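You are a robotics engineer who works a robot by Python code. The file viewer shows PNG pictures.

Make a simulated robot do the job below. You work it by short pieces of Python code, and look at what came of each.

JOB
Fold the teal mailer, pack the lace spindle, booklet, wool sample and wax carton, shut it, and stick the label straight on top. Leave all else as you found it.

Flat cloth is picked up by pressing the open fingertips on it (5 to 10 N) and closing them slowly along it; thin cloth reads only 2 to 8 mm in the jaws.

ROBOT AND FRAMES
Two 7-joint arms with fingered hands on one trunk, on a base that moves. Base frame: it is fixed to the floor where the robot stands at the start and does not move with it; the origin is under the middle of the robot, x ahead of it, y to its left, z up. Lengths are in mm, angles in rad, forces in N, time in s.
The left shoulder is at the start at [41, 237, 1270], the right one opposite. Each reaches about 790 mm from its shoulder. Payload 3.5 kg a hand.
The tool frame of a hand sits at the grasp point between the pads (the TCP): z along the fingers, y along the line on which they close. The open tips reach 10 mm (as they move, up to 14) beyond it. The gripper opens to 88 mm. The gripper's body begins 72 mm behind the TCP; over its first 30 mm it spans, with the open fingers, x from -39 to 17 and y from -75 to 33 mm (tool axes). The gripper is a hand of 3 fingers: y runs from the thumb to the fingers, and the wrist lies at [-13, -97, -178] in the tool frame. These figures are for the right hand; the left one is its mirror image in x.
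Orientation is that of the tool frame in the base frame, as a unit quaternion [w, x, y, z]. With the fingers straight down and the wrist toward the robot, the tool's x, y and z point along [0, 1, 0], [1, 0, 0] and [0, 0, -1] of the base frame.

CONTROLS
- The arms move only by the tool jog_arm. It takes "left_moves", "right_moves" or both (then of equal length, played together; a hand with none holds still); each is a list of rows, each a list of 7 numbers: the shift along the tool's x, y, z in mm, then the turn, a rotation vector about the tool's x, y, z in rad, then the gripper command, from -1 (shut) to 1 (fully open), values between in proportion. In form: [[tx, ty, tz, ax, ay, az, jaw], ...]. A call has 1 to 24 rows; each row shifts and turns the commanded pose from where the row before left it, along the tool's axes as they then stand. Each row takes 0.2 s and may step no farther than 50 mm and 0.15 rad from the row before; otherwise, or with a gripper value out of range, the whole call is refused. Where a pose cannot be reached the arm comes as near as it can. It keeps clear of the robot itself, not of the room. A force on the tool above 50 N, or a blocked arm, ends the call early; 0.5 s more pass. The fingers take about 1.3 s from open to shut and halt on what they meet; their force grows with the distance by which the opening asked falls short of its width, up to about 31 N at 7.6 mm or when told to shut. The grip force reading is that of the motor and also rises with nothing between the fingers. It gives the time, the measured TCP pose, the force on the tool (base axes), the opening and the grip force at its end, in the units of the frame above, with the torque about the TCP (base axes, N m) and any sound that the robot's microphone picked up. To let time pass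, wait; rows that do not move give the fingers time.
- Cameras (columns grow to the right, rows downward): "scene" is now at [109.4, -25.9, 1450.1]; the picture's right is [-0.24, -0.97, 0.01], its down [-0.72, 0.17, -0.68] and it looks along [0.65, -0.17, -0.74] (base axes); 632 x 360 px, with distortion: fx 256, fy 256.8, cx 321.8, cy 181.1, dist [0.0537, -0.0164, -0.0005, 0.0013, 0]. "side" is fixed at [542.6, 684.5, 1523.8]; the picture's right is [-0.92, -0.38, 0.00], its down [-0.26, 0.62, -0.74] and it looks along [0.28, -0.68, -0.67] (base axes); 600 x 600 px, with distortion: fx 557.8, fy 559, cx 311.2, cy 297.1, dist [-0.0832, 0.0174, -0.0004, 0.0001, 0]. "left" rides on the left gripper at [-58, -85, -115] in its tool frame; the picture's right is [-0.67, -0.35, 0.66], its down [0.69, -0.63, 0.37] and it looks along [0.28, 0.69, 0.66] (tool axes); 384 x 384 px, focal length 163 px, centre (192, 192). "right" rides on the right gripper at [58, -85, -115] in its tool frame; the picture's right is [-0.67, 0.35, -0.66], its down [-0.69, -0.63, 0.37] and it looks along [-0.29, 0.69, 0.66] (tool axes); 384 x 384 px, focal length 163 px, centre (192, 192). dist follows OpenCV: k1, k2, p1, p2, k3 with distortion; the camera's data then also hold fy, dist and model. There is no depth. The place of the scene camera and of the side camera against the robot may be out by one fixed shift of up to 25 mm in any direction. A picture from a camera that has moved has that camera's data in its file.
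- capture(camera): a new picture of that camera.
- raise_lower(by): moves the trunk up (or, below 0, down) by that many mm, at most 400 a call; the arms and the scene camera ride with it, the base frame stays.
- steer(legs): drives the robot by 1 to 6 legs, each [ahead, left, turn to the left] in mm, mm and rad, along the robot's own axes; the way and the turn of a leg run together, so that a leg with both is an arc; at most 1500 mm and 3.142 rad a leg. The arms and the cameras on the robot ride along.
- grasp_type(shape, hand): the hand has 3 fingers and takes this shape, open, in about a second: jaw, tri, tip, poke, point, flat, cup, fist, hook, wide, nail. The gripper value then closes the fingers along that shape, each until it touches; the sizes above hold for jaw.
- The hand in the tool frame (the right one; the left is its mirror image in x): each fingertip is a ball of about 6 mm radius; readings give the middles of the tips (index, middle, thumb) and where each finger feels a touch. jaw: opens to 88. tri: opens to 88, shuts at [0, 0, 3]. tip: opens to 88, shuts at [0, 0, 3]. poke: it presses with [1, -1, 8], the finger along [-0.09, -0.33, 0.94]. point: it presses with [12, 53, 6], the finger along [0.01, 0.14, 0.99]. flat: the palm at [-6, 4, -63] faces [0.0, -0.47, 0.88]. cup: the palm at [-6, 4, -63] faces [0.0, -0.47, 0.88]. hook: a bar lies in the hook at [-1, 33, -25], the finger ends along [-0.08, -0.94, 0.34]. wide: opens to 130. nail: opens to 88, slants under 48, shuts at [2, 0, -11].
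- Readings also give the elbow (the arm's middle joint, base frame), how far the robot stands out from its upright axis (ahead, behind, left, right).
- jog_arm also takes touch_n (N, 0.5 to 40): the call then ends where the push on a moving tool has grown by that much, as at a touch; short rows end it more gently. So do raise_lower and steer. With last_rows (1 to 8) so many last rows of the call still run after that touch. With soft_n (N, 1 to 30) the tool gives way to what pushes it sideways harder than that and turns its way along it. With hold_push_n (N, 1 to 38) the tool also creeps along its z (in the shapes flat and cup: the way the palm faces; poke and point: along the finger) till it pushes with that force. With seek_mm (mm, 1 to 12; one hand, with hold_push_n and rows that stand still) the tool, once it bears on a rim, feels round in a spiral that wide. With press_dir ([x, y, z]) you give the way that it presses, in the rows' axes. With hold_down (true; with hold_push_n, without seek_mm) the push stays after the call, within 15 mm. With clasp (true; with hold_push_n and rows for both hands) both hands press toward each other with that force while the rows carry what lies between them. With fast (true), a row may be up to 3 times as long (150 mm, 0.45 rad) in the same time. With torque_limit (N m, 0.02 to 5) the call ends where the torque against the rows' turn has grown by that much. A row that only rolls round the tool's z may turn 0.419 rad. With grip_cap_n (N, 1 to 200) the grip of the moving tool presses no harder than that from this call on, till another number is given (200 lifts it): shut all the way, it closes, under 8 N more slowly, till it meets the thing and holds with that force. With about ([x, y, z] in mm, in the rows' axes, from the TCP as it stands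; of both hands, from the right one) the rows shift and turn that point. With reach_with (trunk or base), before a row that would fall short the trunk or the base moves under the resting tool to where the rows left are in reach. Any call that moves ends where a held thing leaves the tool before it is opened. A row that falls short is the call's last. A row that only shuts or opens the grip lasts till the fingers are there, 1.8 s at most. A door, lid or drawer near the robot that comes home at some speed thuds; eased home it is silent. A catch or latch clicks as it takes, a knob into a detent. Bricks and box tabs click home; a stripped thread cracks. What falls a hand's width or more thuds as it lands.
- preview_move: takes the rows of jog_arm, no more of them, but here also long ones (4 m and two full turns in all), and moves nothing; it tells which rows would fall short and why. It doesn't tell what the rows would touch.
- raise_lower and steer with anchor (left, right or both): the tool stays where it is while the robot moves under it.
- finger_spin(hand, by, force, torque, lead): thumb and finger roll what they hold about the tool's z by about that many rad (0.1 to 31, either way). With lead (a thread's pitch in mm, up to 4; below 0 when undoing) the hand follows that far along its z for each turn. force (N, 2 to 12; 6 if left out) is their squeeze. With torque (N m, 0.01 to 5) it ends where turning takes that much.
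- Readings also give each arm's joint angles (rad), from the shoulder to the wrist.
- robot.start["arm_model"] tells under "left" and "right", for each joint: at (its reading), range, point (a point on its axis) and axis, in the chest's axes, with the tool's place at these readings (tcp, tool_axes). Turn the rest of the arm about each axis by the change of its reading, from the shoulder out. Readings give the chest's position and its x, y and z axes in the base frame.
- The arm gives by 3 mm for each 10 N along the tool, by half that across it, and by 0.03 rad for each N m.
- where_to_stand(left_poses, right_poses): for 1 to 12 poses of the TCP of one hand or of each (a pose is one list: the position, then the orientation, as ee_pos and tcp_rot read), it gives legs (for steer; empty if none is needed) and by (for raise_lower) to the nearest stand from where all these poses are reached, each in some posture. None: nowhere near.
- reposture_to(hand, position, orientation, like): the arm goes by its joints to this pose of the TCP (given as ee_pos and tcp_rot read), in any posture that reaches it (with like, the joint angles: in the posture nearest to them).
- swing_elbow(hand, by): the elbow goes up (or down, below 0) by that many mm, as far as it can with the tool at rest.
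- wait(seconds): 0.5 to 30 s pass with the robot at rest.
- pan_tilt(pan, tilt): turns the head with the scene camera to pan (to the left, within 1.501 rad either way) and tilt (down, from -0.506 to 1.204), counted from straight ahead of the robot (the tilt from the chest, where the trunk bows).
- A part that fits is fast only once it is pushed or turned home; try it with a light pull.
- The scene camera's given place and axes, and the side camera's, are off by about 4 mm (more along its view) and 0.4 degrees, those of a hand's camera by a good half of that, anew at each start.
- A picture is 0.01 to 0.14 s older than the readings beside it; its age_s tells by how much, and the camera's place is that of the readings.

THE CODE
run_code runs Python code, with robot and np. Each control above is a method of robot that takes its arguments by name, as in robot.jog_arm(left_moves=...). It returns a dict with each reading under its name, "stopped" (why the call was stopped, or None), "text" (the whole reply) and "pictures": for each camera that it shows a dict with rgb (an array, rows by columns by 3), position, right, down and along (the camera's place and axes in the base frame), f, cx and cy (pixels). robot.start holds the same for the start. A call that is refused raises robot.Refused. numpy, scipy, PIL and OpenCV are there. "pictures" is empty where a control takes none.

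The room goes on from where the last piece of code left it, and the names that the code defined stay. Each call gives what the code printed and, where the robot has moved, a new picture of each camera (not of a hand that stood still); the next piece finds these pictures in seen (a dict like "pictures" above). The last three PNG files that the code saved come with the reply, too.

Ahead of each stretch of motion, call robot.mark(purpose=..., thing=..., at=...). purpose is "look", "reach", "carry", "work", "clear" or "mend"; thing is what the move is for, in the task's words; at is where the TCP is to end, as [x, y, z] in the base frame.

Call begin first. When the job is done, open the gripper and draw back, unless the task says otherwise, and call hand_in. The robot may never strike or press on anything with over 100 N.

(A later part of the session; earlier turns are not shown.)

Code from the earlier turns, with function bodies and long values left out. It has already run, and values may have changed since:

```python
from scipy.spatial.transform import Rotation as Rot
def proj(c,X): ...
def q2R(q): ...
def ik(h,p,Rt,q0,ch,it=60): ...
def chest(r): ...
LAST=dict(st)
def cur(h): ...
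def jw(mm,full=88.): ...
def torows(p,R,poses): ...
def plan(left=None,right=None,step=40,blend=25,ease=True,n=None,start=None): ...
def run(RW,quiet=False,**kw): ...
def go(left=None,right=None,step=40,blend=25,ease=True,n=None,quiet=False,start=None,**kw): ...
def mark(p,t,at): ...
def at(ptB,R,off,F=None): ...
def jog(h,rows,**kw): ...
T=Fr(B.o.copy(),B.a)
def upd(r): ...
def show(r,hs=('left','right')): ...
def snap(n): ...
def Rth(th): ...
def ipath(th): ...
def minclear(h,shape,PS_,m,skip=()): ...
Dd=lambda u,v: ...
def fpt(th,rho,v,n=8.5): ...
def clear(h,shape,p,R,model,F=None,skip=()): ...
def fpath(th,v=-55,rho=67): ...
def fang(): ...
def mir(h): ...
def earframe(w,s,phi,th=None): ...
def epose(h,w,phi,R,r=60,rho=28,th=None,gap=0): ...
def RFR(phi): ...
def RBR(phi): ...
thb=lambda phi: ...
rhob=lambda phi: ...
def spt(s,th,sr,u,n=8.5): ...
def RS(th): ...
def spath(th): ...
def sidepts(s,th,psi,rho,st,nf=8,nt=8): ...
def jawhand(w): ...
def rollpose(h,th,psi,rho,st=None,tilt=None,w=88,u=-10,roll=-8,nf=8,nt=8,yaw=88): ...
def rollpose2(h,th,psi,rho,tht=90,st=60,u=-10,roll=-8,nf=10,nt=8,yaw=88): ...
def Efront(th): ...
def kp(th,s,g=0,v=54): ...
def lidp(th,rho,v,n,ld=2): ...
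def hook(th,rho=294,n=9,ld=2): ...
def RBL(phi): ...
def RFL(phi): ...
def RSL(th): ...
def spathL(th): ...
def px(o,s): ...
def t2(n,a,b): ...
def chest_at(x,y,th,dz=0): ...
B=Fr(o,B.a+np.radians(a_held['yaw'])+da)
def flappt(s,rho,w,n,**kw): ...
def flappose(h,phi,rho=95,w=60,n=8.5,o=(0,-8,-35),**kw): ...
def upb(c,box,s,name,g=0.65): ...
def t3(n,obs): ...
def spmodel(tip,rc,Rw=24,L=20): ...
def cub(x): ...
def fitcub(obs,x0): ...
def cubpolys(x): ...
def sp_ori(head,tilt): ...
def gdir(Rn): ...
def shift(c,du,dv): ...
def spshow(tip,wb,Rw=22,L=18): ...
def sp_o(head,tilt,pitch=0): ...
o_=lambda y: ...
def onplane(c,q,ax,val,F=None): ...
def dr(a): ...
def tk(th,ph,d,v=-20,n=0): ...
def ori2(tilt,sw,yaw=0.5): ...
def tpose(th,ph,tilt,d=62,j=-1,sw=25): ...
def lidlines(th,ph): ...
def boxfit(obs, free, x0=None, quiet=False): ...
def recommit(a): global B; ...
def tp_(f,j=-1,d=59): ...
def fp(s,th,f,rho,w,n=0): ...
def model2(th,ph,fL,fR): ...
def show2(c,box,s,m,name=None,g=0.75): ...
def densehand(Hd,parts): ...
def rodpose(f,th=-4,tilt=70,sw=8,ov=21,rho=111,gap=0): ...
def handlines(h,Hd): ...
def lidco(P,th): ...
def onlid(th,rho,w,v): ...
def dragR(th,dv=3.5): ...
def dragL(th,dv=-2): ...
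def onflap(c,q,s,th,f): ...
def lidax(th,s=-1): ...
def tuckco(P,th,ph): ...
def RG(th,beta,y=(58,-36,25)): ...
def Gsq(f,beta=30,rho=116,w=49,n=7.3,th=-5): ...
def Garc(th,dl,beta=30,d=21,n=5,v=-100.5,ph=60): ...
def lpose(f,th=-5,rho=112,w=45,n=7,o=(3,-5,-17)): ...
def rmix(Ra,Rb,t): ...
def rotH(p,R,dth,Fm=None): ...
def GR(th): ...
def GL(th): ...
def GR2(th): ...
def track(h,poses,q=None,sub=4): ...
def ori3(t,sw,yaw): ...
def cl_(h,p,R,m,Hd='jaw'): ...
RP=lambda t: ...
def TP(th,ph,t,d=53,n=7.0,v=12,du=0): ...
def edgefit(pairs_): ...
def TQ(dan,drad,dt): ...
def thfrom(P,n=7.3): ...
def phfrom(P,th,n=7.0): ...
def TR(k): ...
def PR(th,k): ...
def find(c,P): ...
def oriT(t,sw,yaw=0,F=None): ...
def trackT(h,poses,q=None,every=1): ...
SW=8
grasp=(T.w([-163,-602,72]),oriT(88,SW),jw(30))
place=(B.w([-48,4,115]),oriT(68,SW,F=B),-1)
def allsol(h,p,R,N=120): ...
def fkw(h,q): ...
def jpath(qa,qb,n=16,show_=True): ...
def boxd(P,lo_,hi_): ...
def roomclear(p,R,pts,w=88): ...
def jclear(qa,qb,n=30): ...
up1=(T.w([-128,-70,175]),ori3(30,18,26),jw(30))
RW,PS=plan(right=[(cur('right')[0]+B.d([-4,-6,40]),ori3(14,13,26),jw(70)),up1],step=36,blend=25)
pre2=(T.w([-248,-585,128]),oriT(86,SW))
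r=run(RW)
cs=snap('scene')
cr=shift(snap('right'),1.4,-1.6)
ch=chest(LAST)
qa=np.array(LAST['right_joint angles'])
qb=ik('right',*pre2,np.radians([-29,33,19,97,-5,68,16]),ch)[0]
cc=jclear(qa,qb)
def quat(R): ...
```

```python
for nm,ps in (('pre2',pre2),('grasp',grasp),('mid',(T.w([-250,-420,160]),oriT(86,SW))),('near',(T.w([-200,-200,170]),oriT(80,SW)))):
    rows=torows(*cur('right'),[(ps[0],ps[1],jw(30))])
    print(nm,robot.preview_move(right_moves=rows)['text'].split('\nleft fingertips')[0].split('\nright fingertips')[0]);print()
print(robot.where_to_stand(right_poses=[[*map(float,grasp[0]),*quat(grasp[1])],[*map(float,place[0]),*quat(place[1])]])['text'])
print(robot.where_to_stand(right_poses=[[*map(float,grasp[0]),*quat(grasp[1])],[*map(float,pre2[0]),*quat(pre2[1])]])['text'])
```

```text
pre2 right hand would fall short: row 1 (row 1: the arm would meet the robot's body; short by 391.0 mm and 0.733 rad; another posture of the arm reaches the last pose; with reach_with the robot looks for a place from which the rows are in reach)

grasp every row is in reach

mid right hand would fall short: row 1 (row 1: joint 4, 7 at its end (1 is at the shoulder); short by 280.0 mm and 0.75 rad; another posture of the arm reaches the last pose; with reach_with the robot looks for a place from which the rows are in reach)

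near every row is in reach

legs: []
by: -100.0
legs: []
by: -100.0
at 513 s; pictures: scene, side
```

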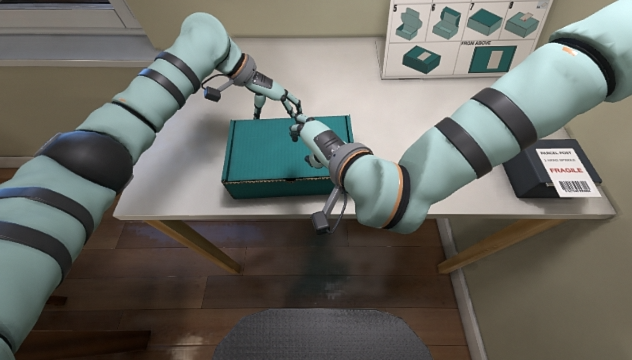

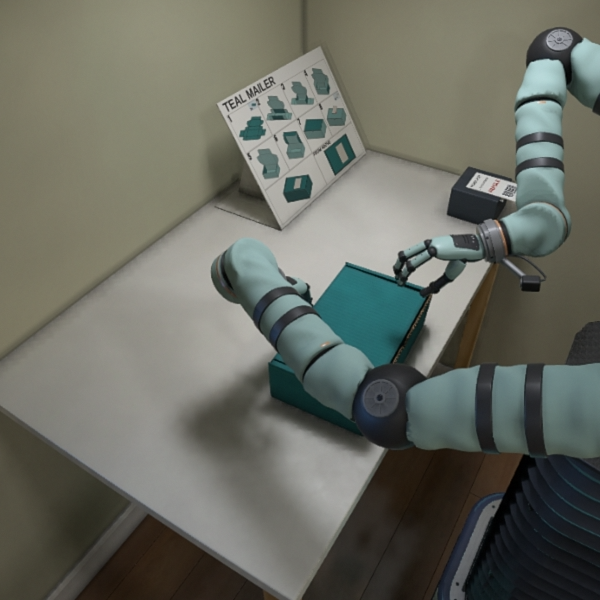

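```python
def pv(poses,h='right'):
    t_=robot.preview_move(**{h+'_moves':torows(*cur(h),poses)})['text'];return t_.split('\nleft fingertips')[0].split('\nright fingertips')[0]
J=jw(30)
preG=(T.w([-200,-602,73]),oriT(88,SW),J);grasp=(T.w([-163,-602,72]),oriT(88,SW),J)
back=[(T.w([-205,-600,90]),oriT(86,SW),J),(T.w([-200,-480,150]),oriT(72,SW),J),(T.w([-150,-250,165]),oriT(60,SW),J),(B.w([-55,0,150]),place[1],J),place]
back=[(a_,b_,J) for a_,b_,_ in back]
paths={'A':[(T.w([-150,-330,150]),oriT(60,18),J),(T.w([-200,-520,110]),oriT(80,10),J),preG,grasp],
       'B':[(T.w([-150,-250,165]),oriT(50,15),J),(T.w([-190,-500,140]),oriT(55,8),J),(T.w([-205,-590,90]),oriT(78,8),J),preG,grasp],
       'C':[(T.w([-150,-180,165]),oriT(80,8),J),(T.w([-195,-500,120]),oriT(88,8),J),preG,grasp],
       'D':[(T.w([-150,-300,130]),oriT(56,14),J),(T.w([-195,-540,85]),oriT(82,9),J),preG,grasp]}
for k,w_ in paths.items(): print(k,pv(w_),'|',pv(w_+back),'\n')
```

```text
A every row is in reach | every row is in reach 

B right hand would fall short: row 1, 2, 3 (row 1: the arm would meet the robot's body; short by 22.0 mm and 0.07 rad; another posture of the arm reaches the last pose; with reach_with the robot looks for a place from which the rows are in reach) | right hand would fall short: row 1, 2, 3, 9 (row 1: the arm would meet the robot's body; short by 22.0 mm and 0.07 rad; another posture of the arm reaches the last pose; with reach_with the robot looks for a place from which the rows are in reach) 

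C right hand would fall short: row 2, 3, 4 (row 2: joint 7 at its end (1 is at the shoulder); short by 81.0 mm and 0.035 rad; another posture of the arm reaches the last pose; with reach_with the robot looks for a place from which the rows are in reach) | right hand would fall short: row 2, 3, 4, 5, 6 (row 2: joint 7 at its end (1 is at the shoulder); short by 81.0 mm and 0.035 rad; another posture of the arm reaches the last pose; with reach_with the robot looks for a place from which the rows are in reach) 

D every row is in reach | every row is in reach
at 513 s; pictures: scene, side
```

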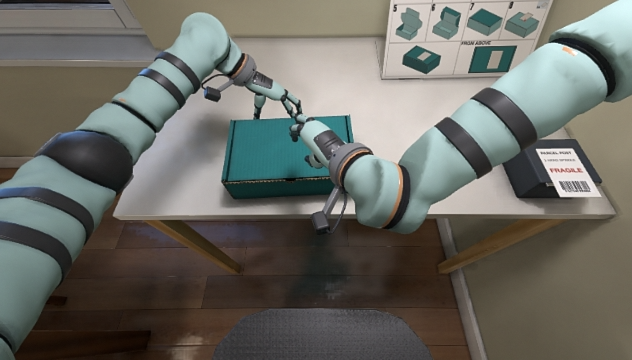

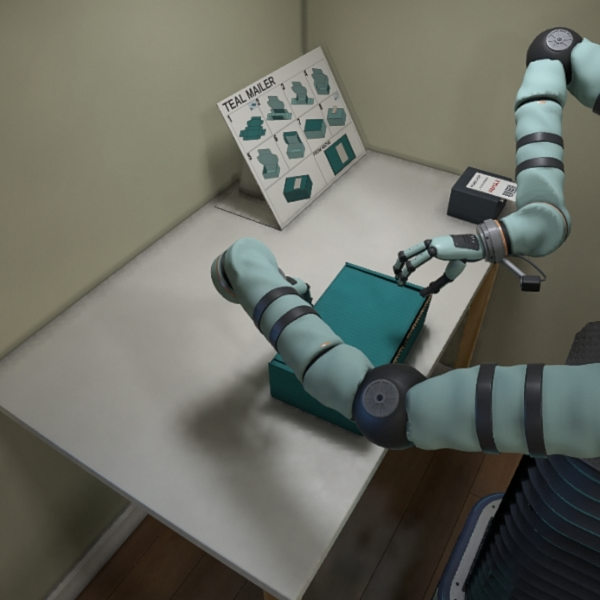

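```python
hovL=(T.w([-208,-596,80]),oriT(87,SW),J)
wr=[(T.w([-105,-250,132]),oriT(55,20),J),(T.w([-195,-490,105]),oriT(78,11),J),hovL]
RW,PS=plan(right=wr,step=42,blend=60);print(len(RW['right']))
sh=fkw('right',np.array(LAST['right_joint angles']))[2][1]
for p,R,j in PS['right']:
    wv=p+R@[-13,-97,-178];print(np.round(T.l(p)),'d_sh %.0f'%np.linalg.norm(wv-sh),roomclear(p,R,None,30))
print(pv(PS['right']))
print(pv(PS['right']+[grasp]+back))
```

```text
15
[-124.  -90.  169.] d_sh 281 {'table': 150, 'box': 62, 'disp': 357, 'lab': 368, 'wall': 498}
[-120. -130.  160.] d_sh 273 {'table': 139, 'box': 51, 'disp': 321, 'lab': 330, 'wall': 465}
[-115. -169.  151.] d_sh 275 {'table': 129, 'box': 41, 'disp': 287, 'lab': 295, 'wall': 433}
[-111. -208.  142.] d_sh 283 {'table': 119, 'box': 45, 'disp': 255, 'lab': 262, 'wall': 404}
[-112. -247.  134.] d_sh 293 {'table': 111, 'box': 71, 'disp': 226, 'lab': 232, 'wall': 374}
[-119. -285.  128.] d_sh 302 {'table': 104, 'box': 105, 'disp': 198, 'lab': 205, 'wall': 343}
[-133. -323.  124.] d_sh 311 {'table': 99, 'box': 142, 'disp': 172, 'lab': 178, 'wall': 310}
[-147. -361.  119.] d_sh 325 {'table': 95, 'box': 181, 'disp': 150, 'lab': 152, 'wall': 276}
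[-161. -399.  115.] d_sh 343 {'table': 90, 'box': 218, 'disp': 134, 'lab': 130, 'wall': 243}
[-175. -437.  111.] d_sh 365 {'table': 85, 'box': 256, 'disp': 106, 'lab': 114, 'wall': 209}
[-187. -475.  106.] d_sh 392 {'table': 81, 'box': 295, 'disp': 75, 'lab': 84, 'wall': 175}
[-197. -514.   99.] d_sh 423 {'table': 76, 'box': 334, 'disp': 52, 'lab': 50, 'wall': 140}
[-203. -553.   90.] d_sh 457 {'table': 69, 'box': 373, 'disp': 49, 'lab': 25, 'wall': 104}
[-206. -582.   83.] d_sh 484 {'table': 63, 'box': 398, 'disp': 51, 'lab': 26, 'wall': 77}
[-208. -596.   80.] d_sh 497 {'table': 61, 'box': 409, 'disp': 53, 'lab': 28, 'wall': 64}
every row is in reach
every row is in reach
at 513 s; pictures: scene, side
```

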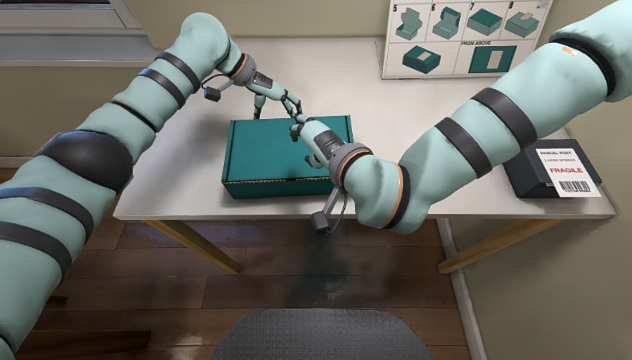

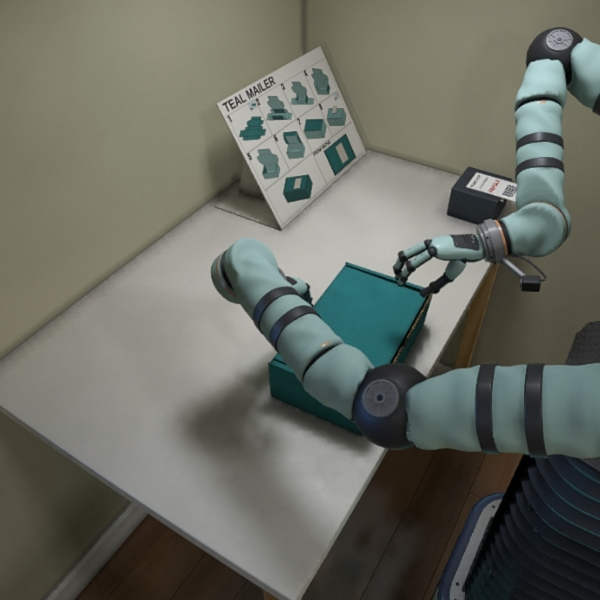

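```python
hovL=(T.w([-216,-596,80]),oriT(87,SW),J)
wr=[(T.w([-105,-250,132]),oriT(55,20),J),(T.w([-202,-490,105]),oriT(78,11),J),hovL]
RW,PS=plan(right=wr,step=42,blend=60)
t_=pv(PS['right']+[grasp]+back);print(t_);assert t_.startswith('every')
mark('reach','label',hovL[0])
r=run(RW)
print(T.l(cur('right')[0]),T.l(np.array(LAST['right_elbow'])),LAST['trunk travel left (down, up)'] if 'trunk travel left (down, up)' in LAST else '')
cs=snap('scene');cd=snap('side');cr=shift(snap('right'),1.4,-1.6)
upb(cr,(0,0,384,384),3,'a.png',0.8);upb(cs,(480,110,632,260),7,'b.png',0.8)
```

```text
every row is in reach
t 518.2 stopped None
  ( left F [ 0.2 -0.6  0.5] hold None elb h 248 )
  right B [-192.9 -556.    82.6] F [-0.3 -0.  -0.2] w 31.3 gf 0.1 elb [-584.4 -413.7   98.6] q [-17.  24.  26.  84. -25.  74.  25.]
[-218.4 -596.7   82.6] [-615.2 -469.7   98.6] [-237.0, 217.0]
at 518 s; pictures: scene, right, side, a.png, b.png
```

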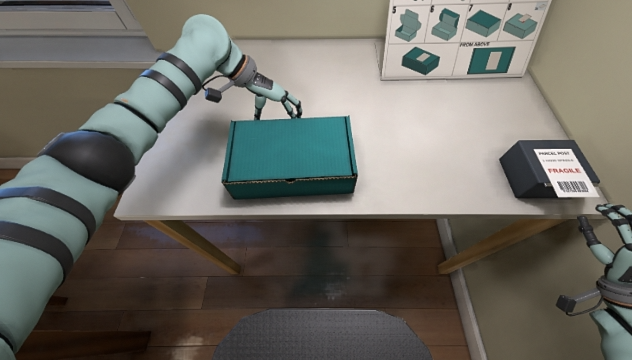

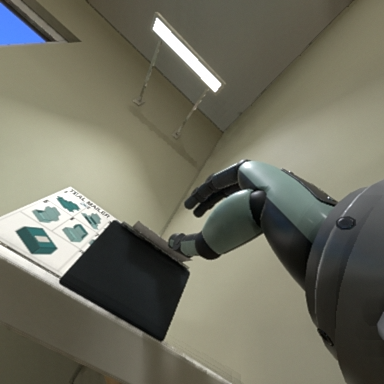

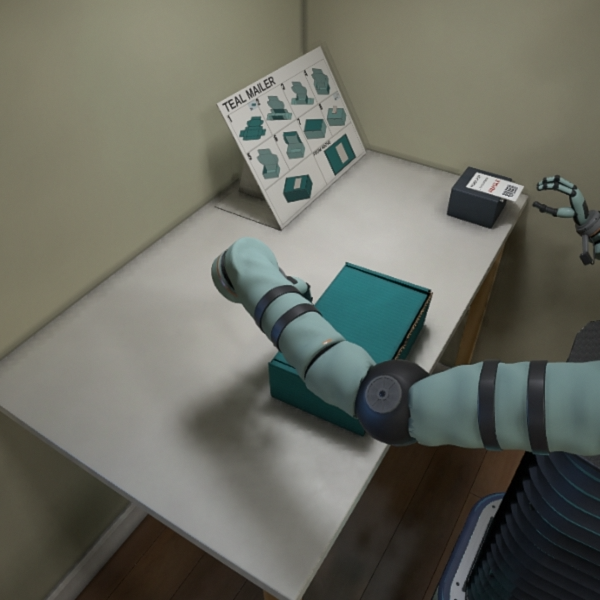

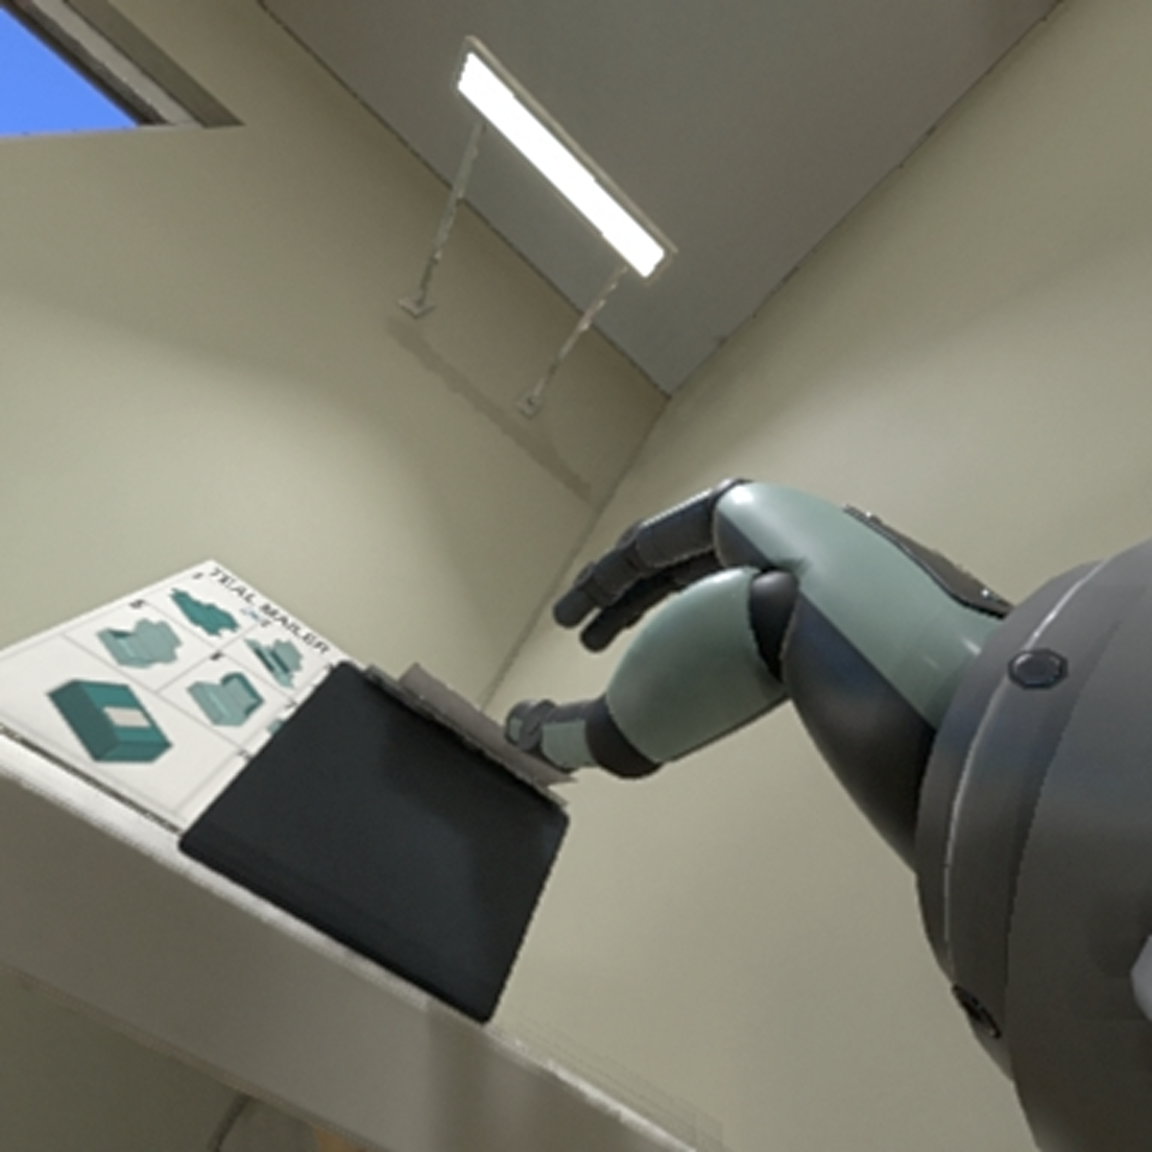

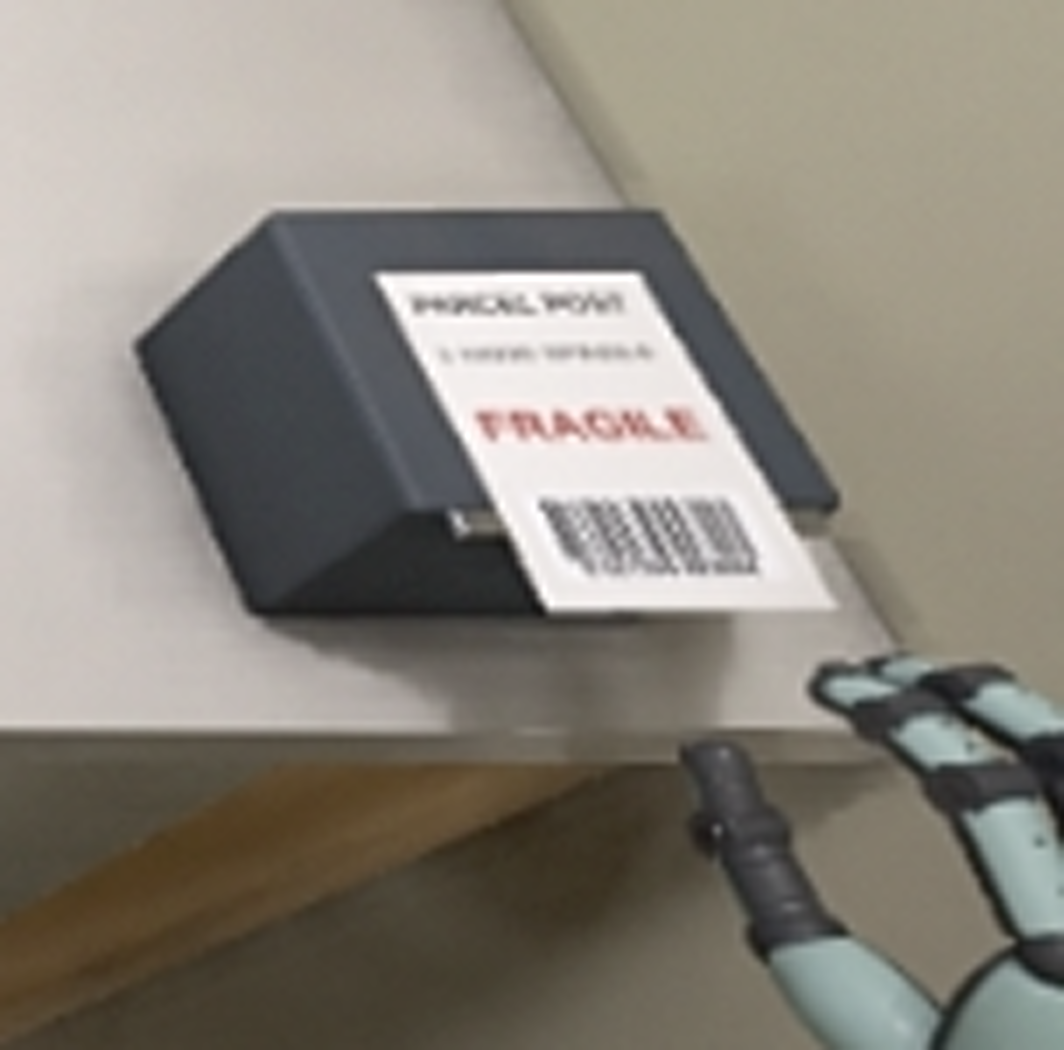

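```python
upb(cr,(105,205,205,280),12,'a.png',0.5);upb(cd,(440,155,570,240),10,'b.png',0.8)
p,R=cur('right');FT=np.array(LAST['right_fingertips']);Wt=p+FT@R.T;print(T.l(Wt))
print('scene',(proj(cs,Wt)-[480,110]+.5)*7-.5,'side',(proj(cd,Wt)-[440,155]+.5)*10-.5,'hand',(proj(cr,Wt)+.5)*3-.5)
```

```text
[[-215.1 -591.5  102.8]
 [-213.3 -605.   103.5]
 [-217.4 -596.4   60.7]]
scene [[833.7 706.2]
 [888.4 698.5]
 [711.8 776.1]] side [[1012.6  336.2]
 [1020.2  303.4]
 [ 977.8  493.4]] hand [[573.1 612.5]
 [600.8 636.8]
 [532.  726.8]]
at 518 s; pictures: a.png, b.png
```

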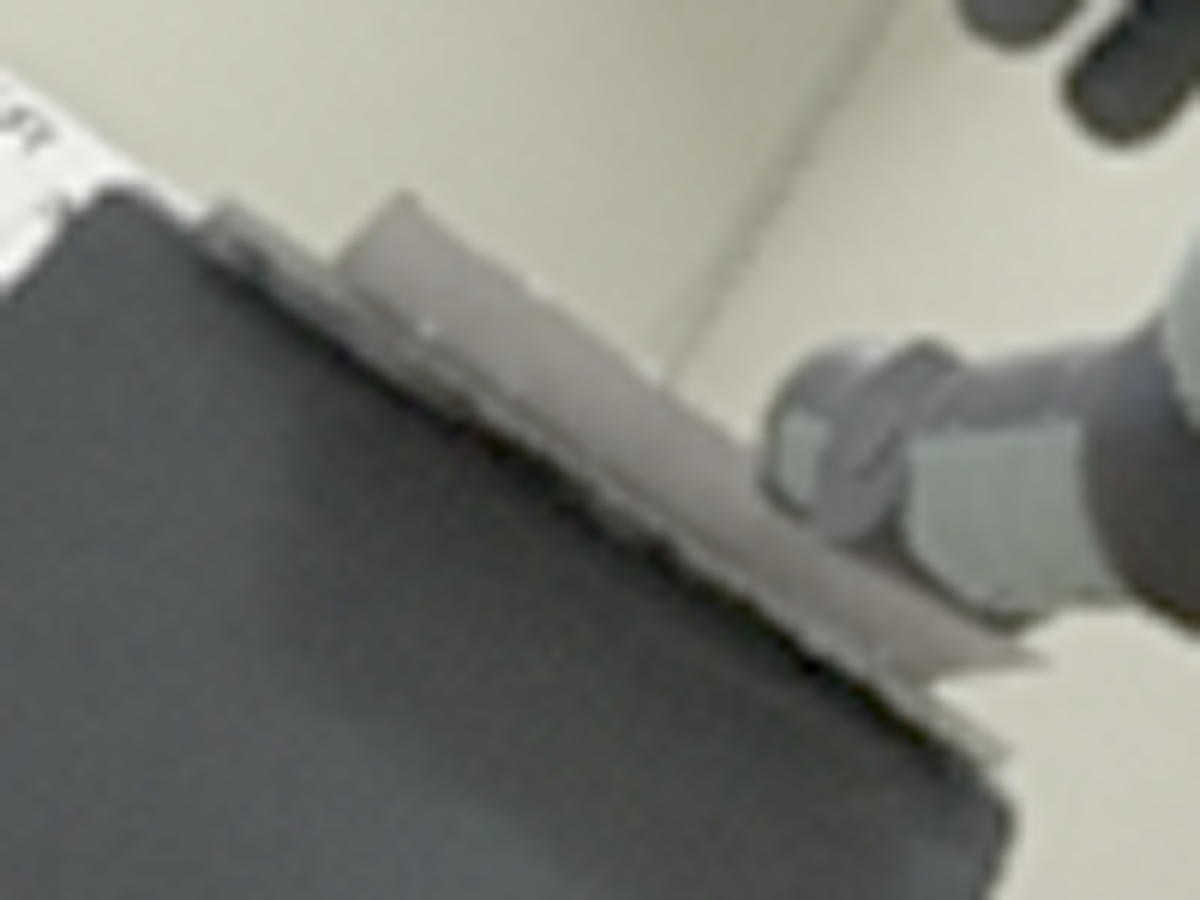

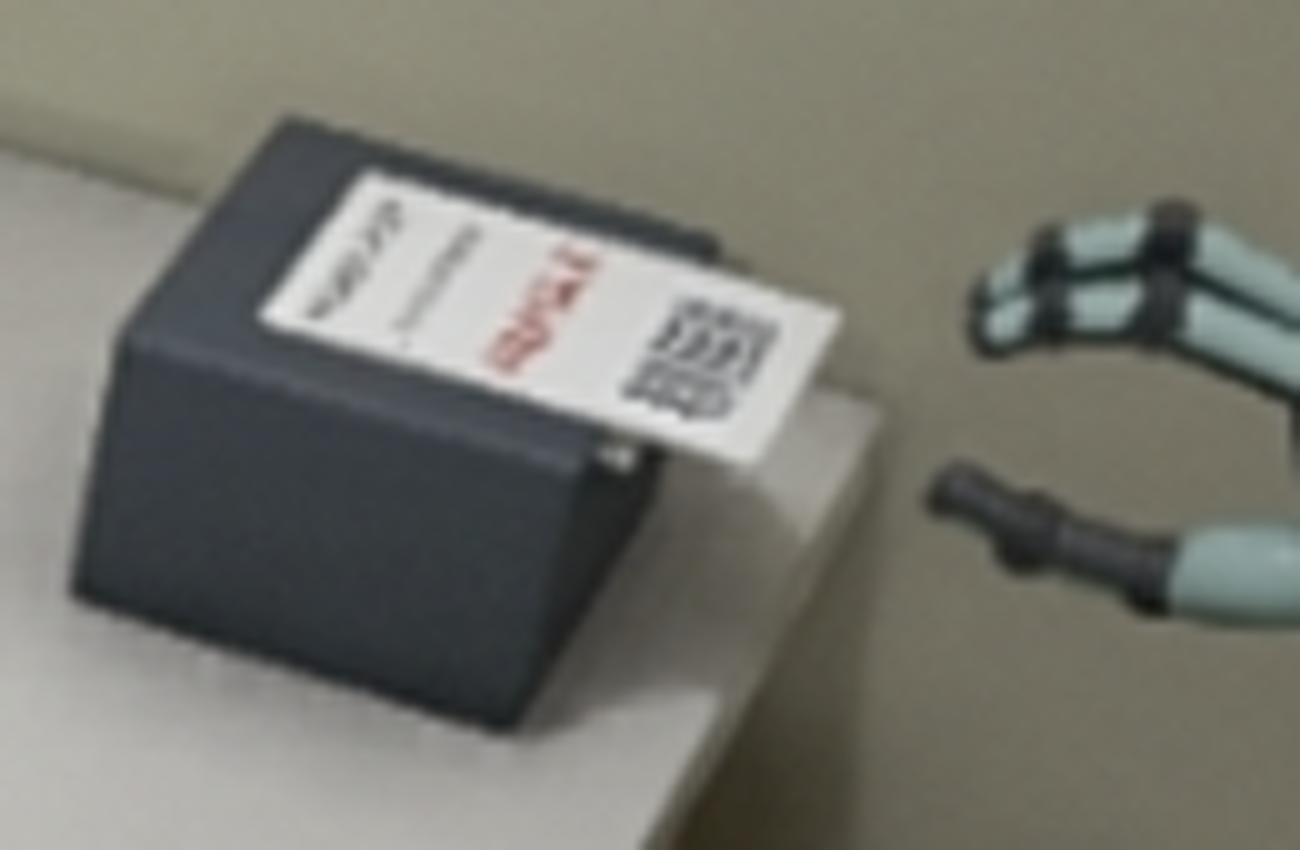

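```python
a_=px((480,110),7);b_=px((440,155),10);c_=px((105,205),12)
A=lambda x,y:np.array(a_(x,y))+[0,2.0];Bq=lambda x,y:np.array(b_(x,y))+[1.5,0.3]
nL=t3('nearL',[(cs,A(548,611)),(cd,Bq(746,468)),(cr,c_(405,188))]);nR=t3('nearR',[(cs,A(840,609)),(cd,Bq(845,312)),(cr,c_(1055,662))])
t3('rodL',[(cs,A(458,525)),(cd,Bq(618,455)),(cr,c_(215,220))])
t3('farL',[(cs,A(373,272)),(cd,Bq(257,318))]);t3('farR',[(cs,A(640,272)),(cd,Bq(367,168))])
t3('nearL',[(cs,A(548,611)),(cr,c_(405,188))]);t3('nearR',[(cs,A(840,609)),(cr,c_(1055,662))])
for nm,q1,q2 in (('nL',A(548,611),Bq(746,468)),('nR',A(840,609),Bq(845,312)),('fL',A(373,272),Bq(257,318)),('fR',A(640,272),Bq(367,168))): print(nm,onplane(cs,q1,2,70,F=T),onplane(cd,q2,2,70,F=T))
```

```text
nearL [-176.5 -562.1   72.1] [1.3 1.7 0.7]
nearR [-177.4 -637.2   73.2] [1.8 0.6 1.2]
rodL [-149.3 -551.6   71. ] [0.3 0.2 0.3]
farL [ -61.7 -562.5   72.6] [0.5 0.5]
farR [ -61.8 -642.8   71.7] [0. 0.]
nearL [-177.6 -562.2   72.6] [0.2 0.2]
nearR [-177.4 -637.4   73.5] [1.5 1.5]
nL [-176.4 -565.1   70. ] [-174.8 -563.5   70. ]
nR [-176.2 -643.3   70. ] [-176.6 -641.8   70. ]
fL [ -59.3 -565.6   70. ] [ -61.2 -566.1   70. ]
fR [ -60.5 -644.8   70. ] [ -61.1 -645.8   70. ]
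at 518 s; pictures: none, as the robot has not moved
```

```python
Rg=oriT(89,SW)
grasp=(at([-166,-601,72.7],Rg,[-1,-0.5,3],F=T),Rg,jw(22))
mark('reach','label',grasp[0])
r=go(right=[(T.w([-200,-601,74]),Rg,jw(26)),grasp],step=14,blend=10)
print(T.l(cur('right')[0]),T.l(grasp[0]))
p,R=cur('right');FT=np.array(LAST['right_fingertips']);print(T.l(p+FT@R.T),np.degrees(Rot.from_matrix(Rg.T@R).as_rotvec()))
cs=snap('scene');cd=snap('side');cr=shift(snap('right'),1.4,-1.6)
upb(cr,(90,130,270,290),6,'a.png',0.55);upb(cd,(440,155,570,240),10,'b.png',0.8);upb(cs,(480,110,632,260),7,'c.png',0.8)
```

```text
t 520.5 stopped None
  ( left F [0.3 0.4 0.1] hold None elb h 248 )
  right B [-142.5 -559.8   74.2] F [ 0.1 -0.3 -0.3] w 23.3 gf 0.0 elb [-534.  -426.3   90.5] q [ -7.  25.  24.  74. -27.  78.  21.]
[-167.9 -598.4   74.2] [-169.1 -600.4   73.3]
[[-164.9 -593.1   90.4]
 [-163.3 -607.8   90.9]
 [-166.1 -598.1   55.7]] [-0.2 -0.2 -0.1]
at 520 s; pictures: scene, right, side, a.png, b.png, c.png
```

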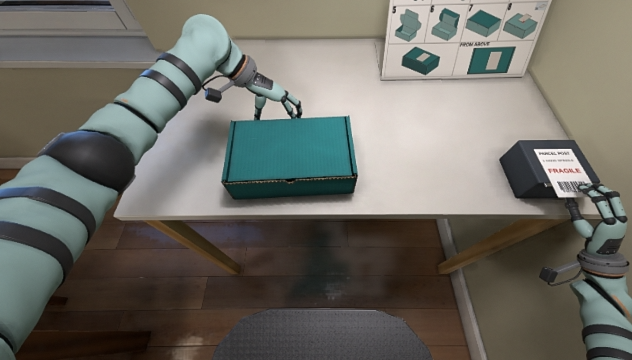

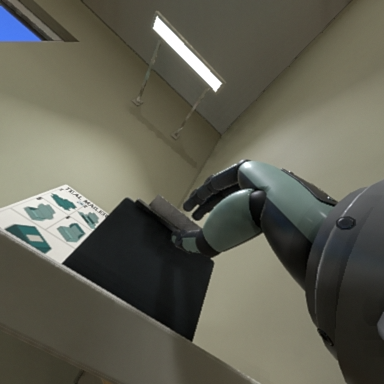

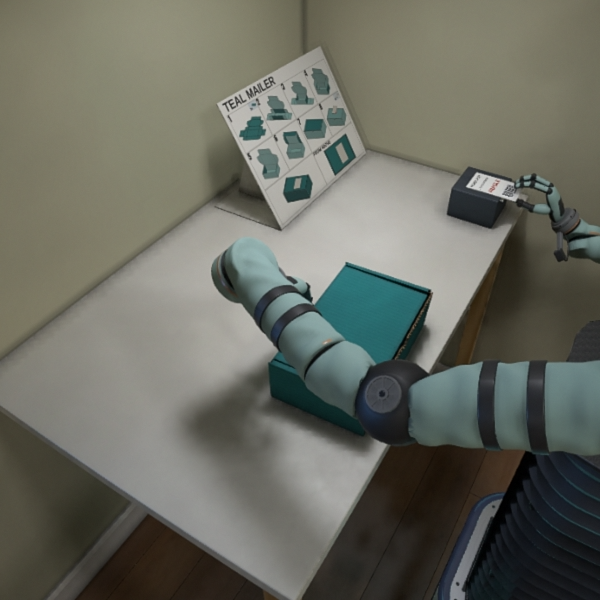

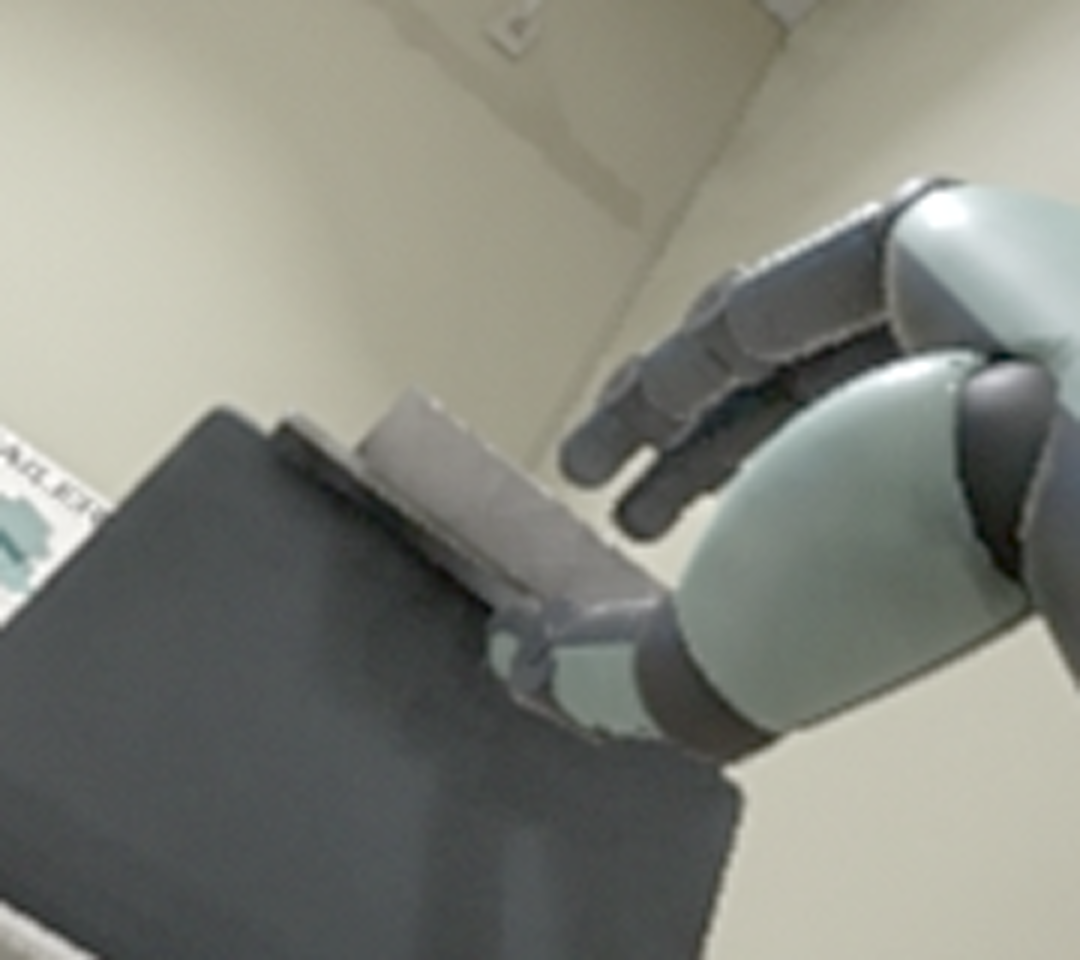

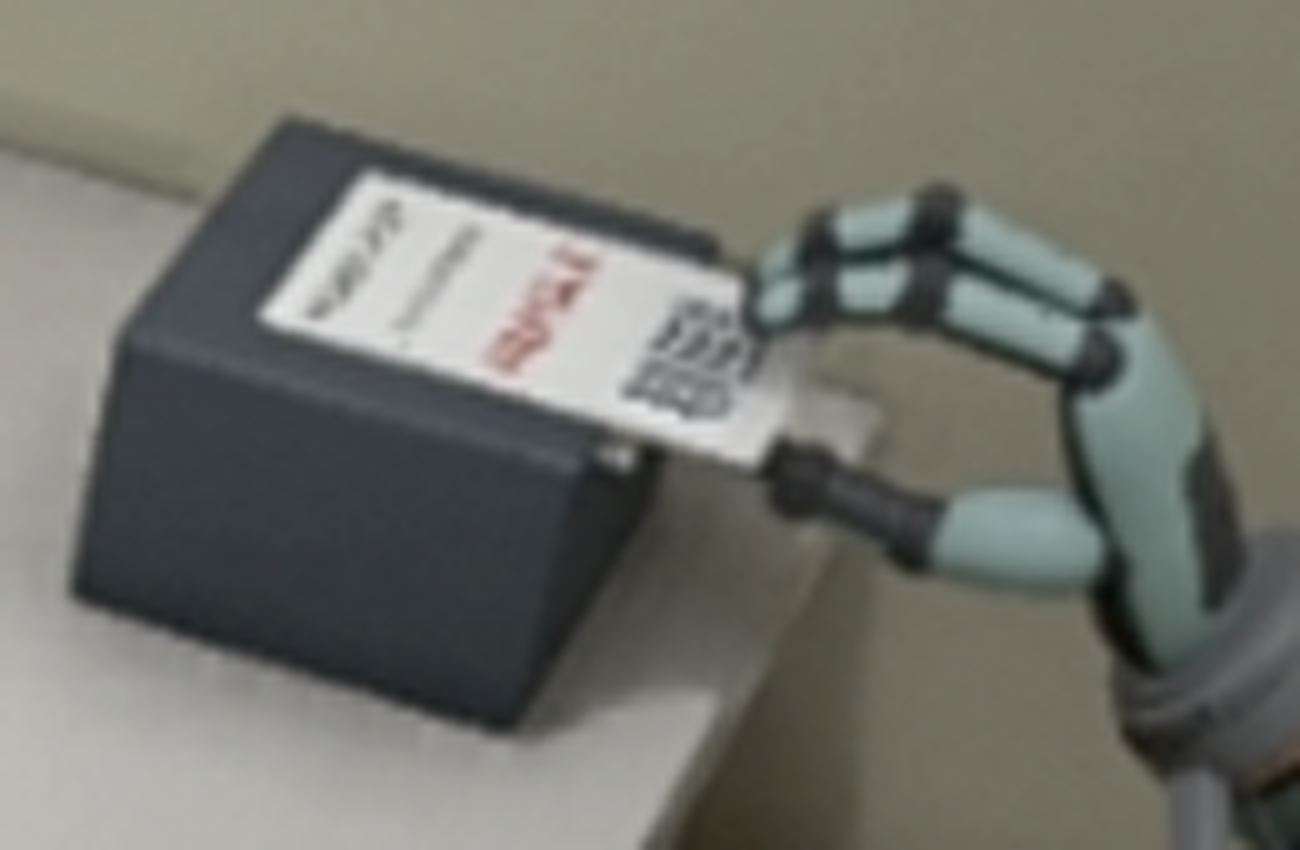

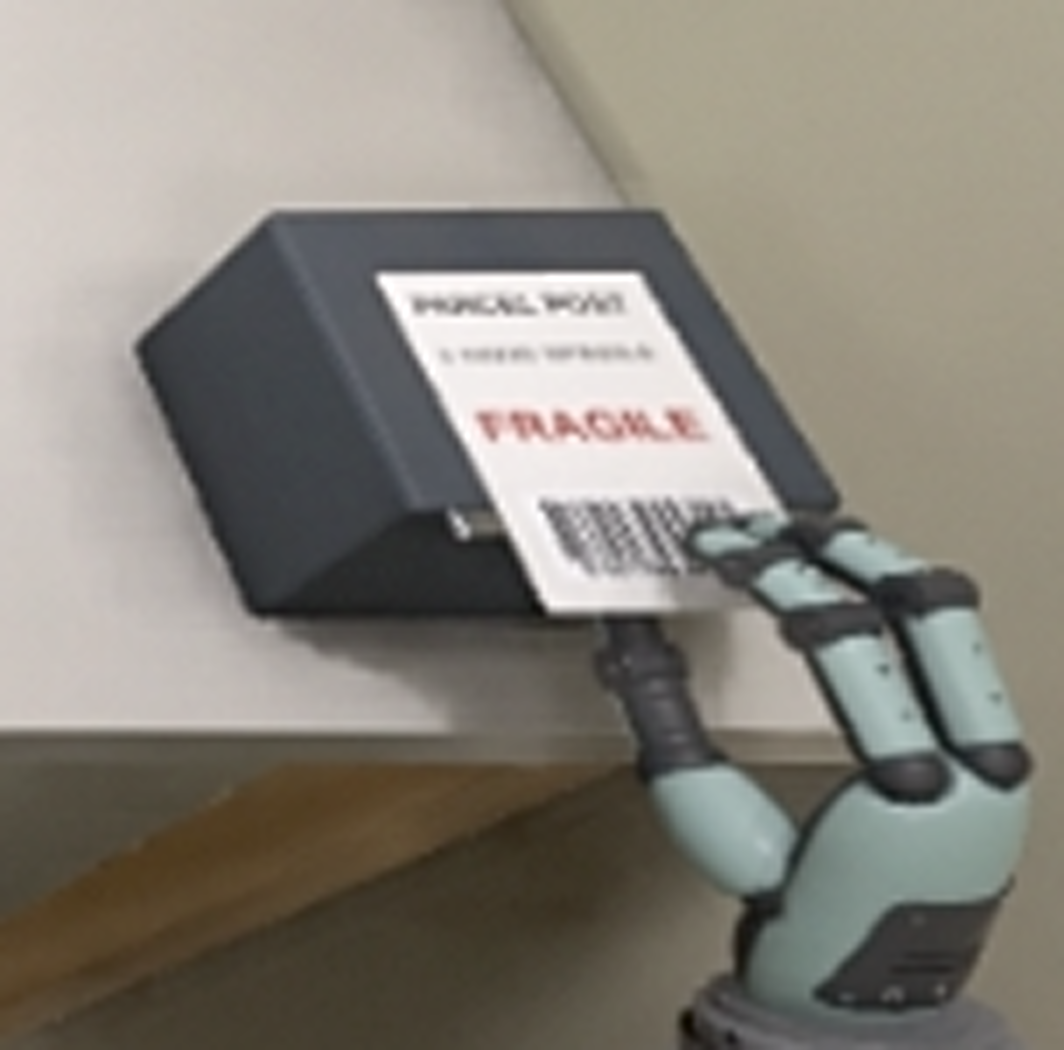

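```python
mark('reach','label',cur('right')[0])
r=jog('right',[[0,-0.4,0,0,0,0,jw(13)],[0,-0.3,0,0,0,0,jw(5)],[0,0,0,0,0,0,-1],[0,0,0,0,0,0,-1],[0,0,0,0,0,0,-1]],grip_cap_n=10)
p,R=cur('right');FT=np.array(LAST['right_fingertips']);print(FT,T.l(p+FT@R.T))
cs=snap('scene');cd=snap('side');cr=shift(snap('right'),1.4,-1.6)
upb(cr,(90,130,270,290),6,'a.png',0.55);upb(cd,(440,155,570,240),10,'b.png',0.8);upb(cs,(480,110,632,260),7,'c.png',0.8)
```

```text
t 523.6 stopped None
  ( left F [0.  0.7 0.5] hold None elb h 248 )
  right B [-143.1 -560.3   72.9] F [-0.1  0.4  0.7] w 4.7 gf 9.9 elb [-530.9 -427.2   89.3] q [ -7.  25.  24.  74. -27.  78.  21.]
     right_mean force [-0.26, -0.44, 0.28]
     right_touch [[4.6, 1.0, 1.1], [-9.1, 1.4, 2.0], [0.9, 0.8, 1.3]]
[[ 5.2  5.   3. ]
 [-9.1  5.7  2.7]
 [ 0.6 -4.4  0.7]] [[-166.2 -593.5   77.8]
 [-164.5 -607.7   78.5]
 [-167.9 -598.4   68.5]]
at 524 s; pictures: scene, right, side, a.png, b.png, c.png
```

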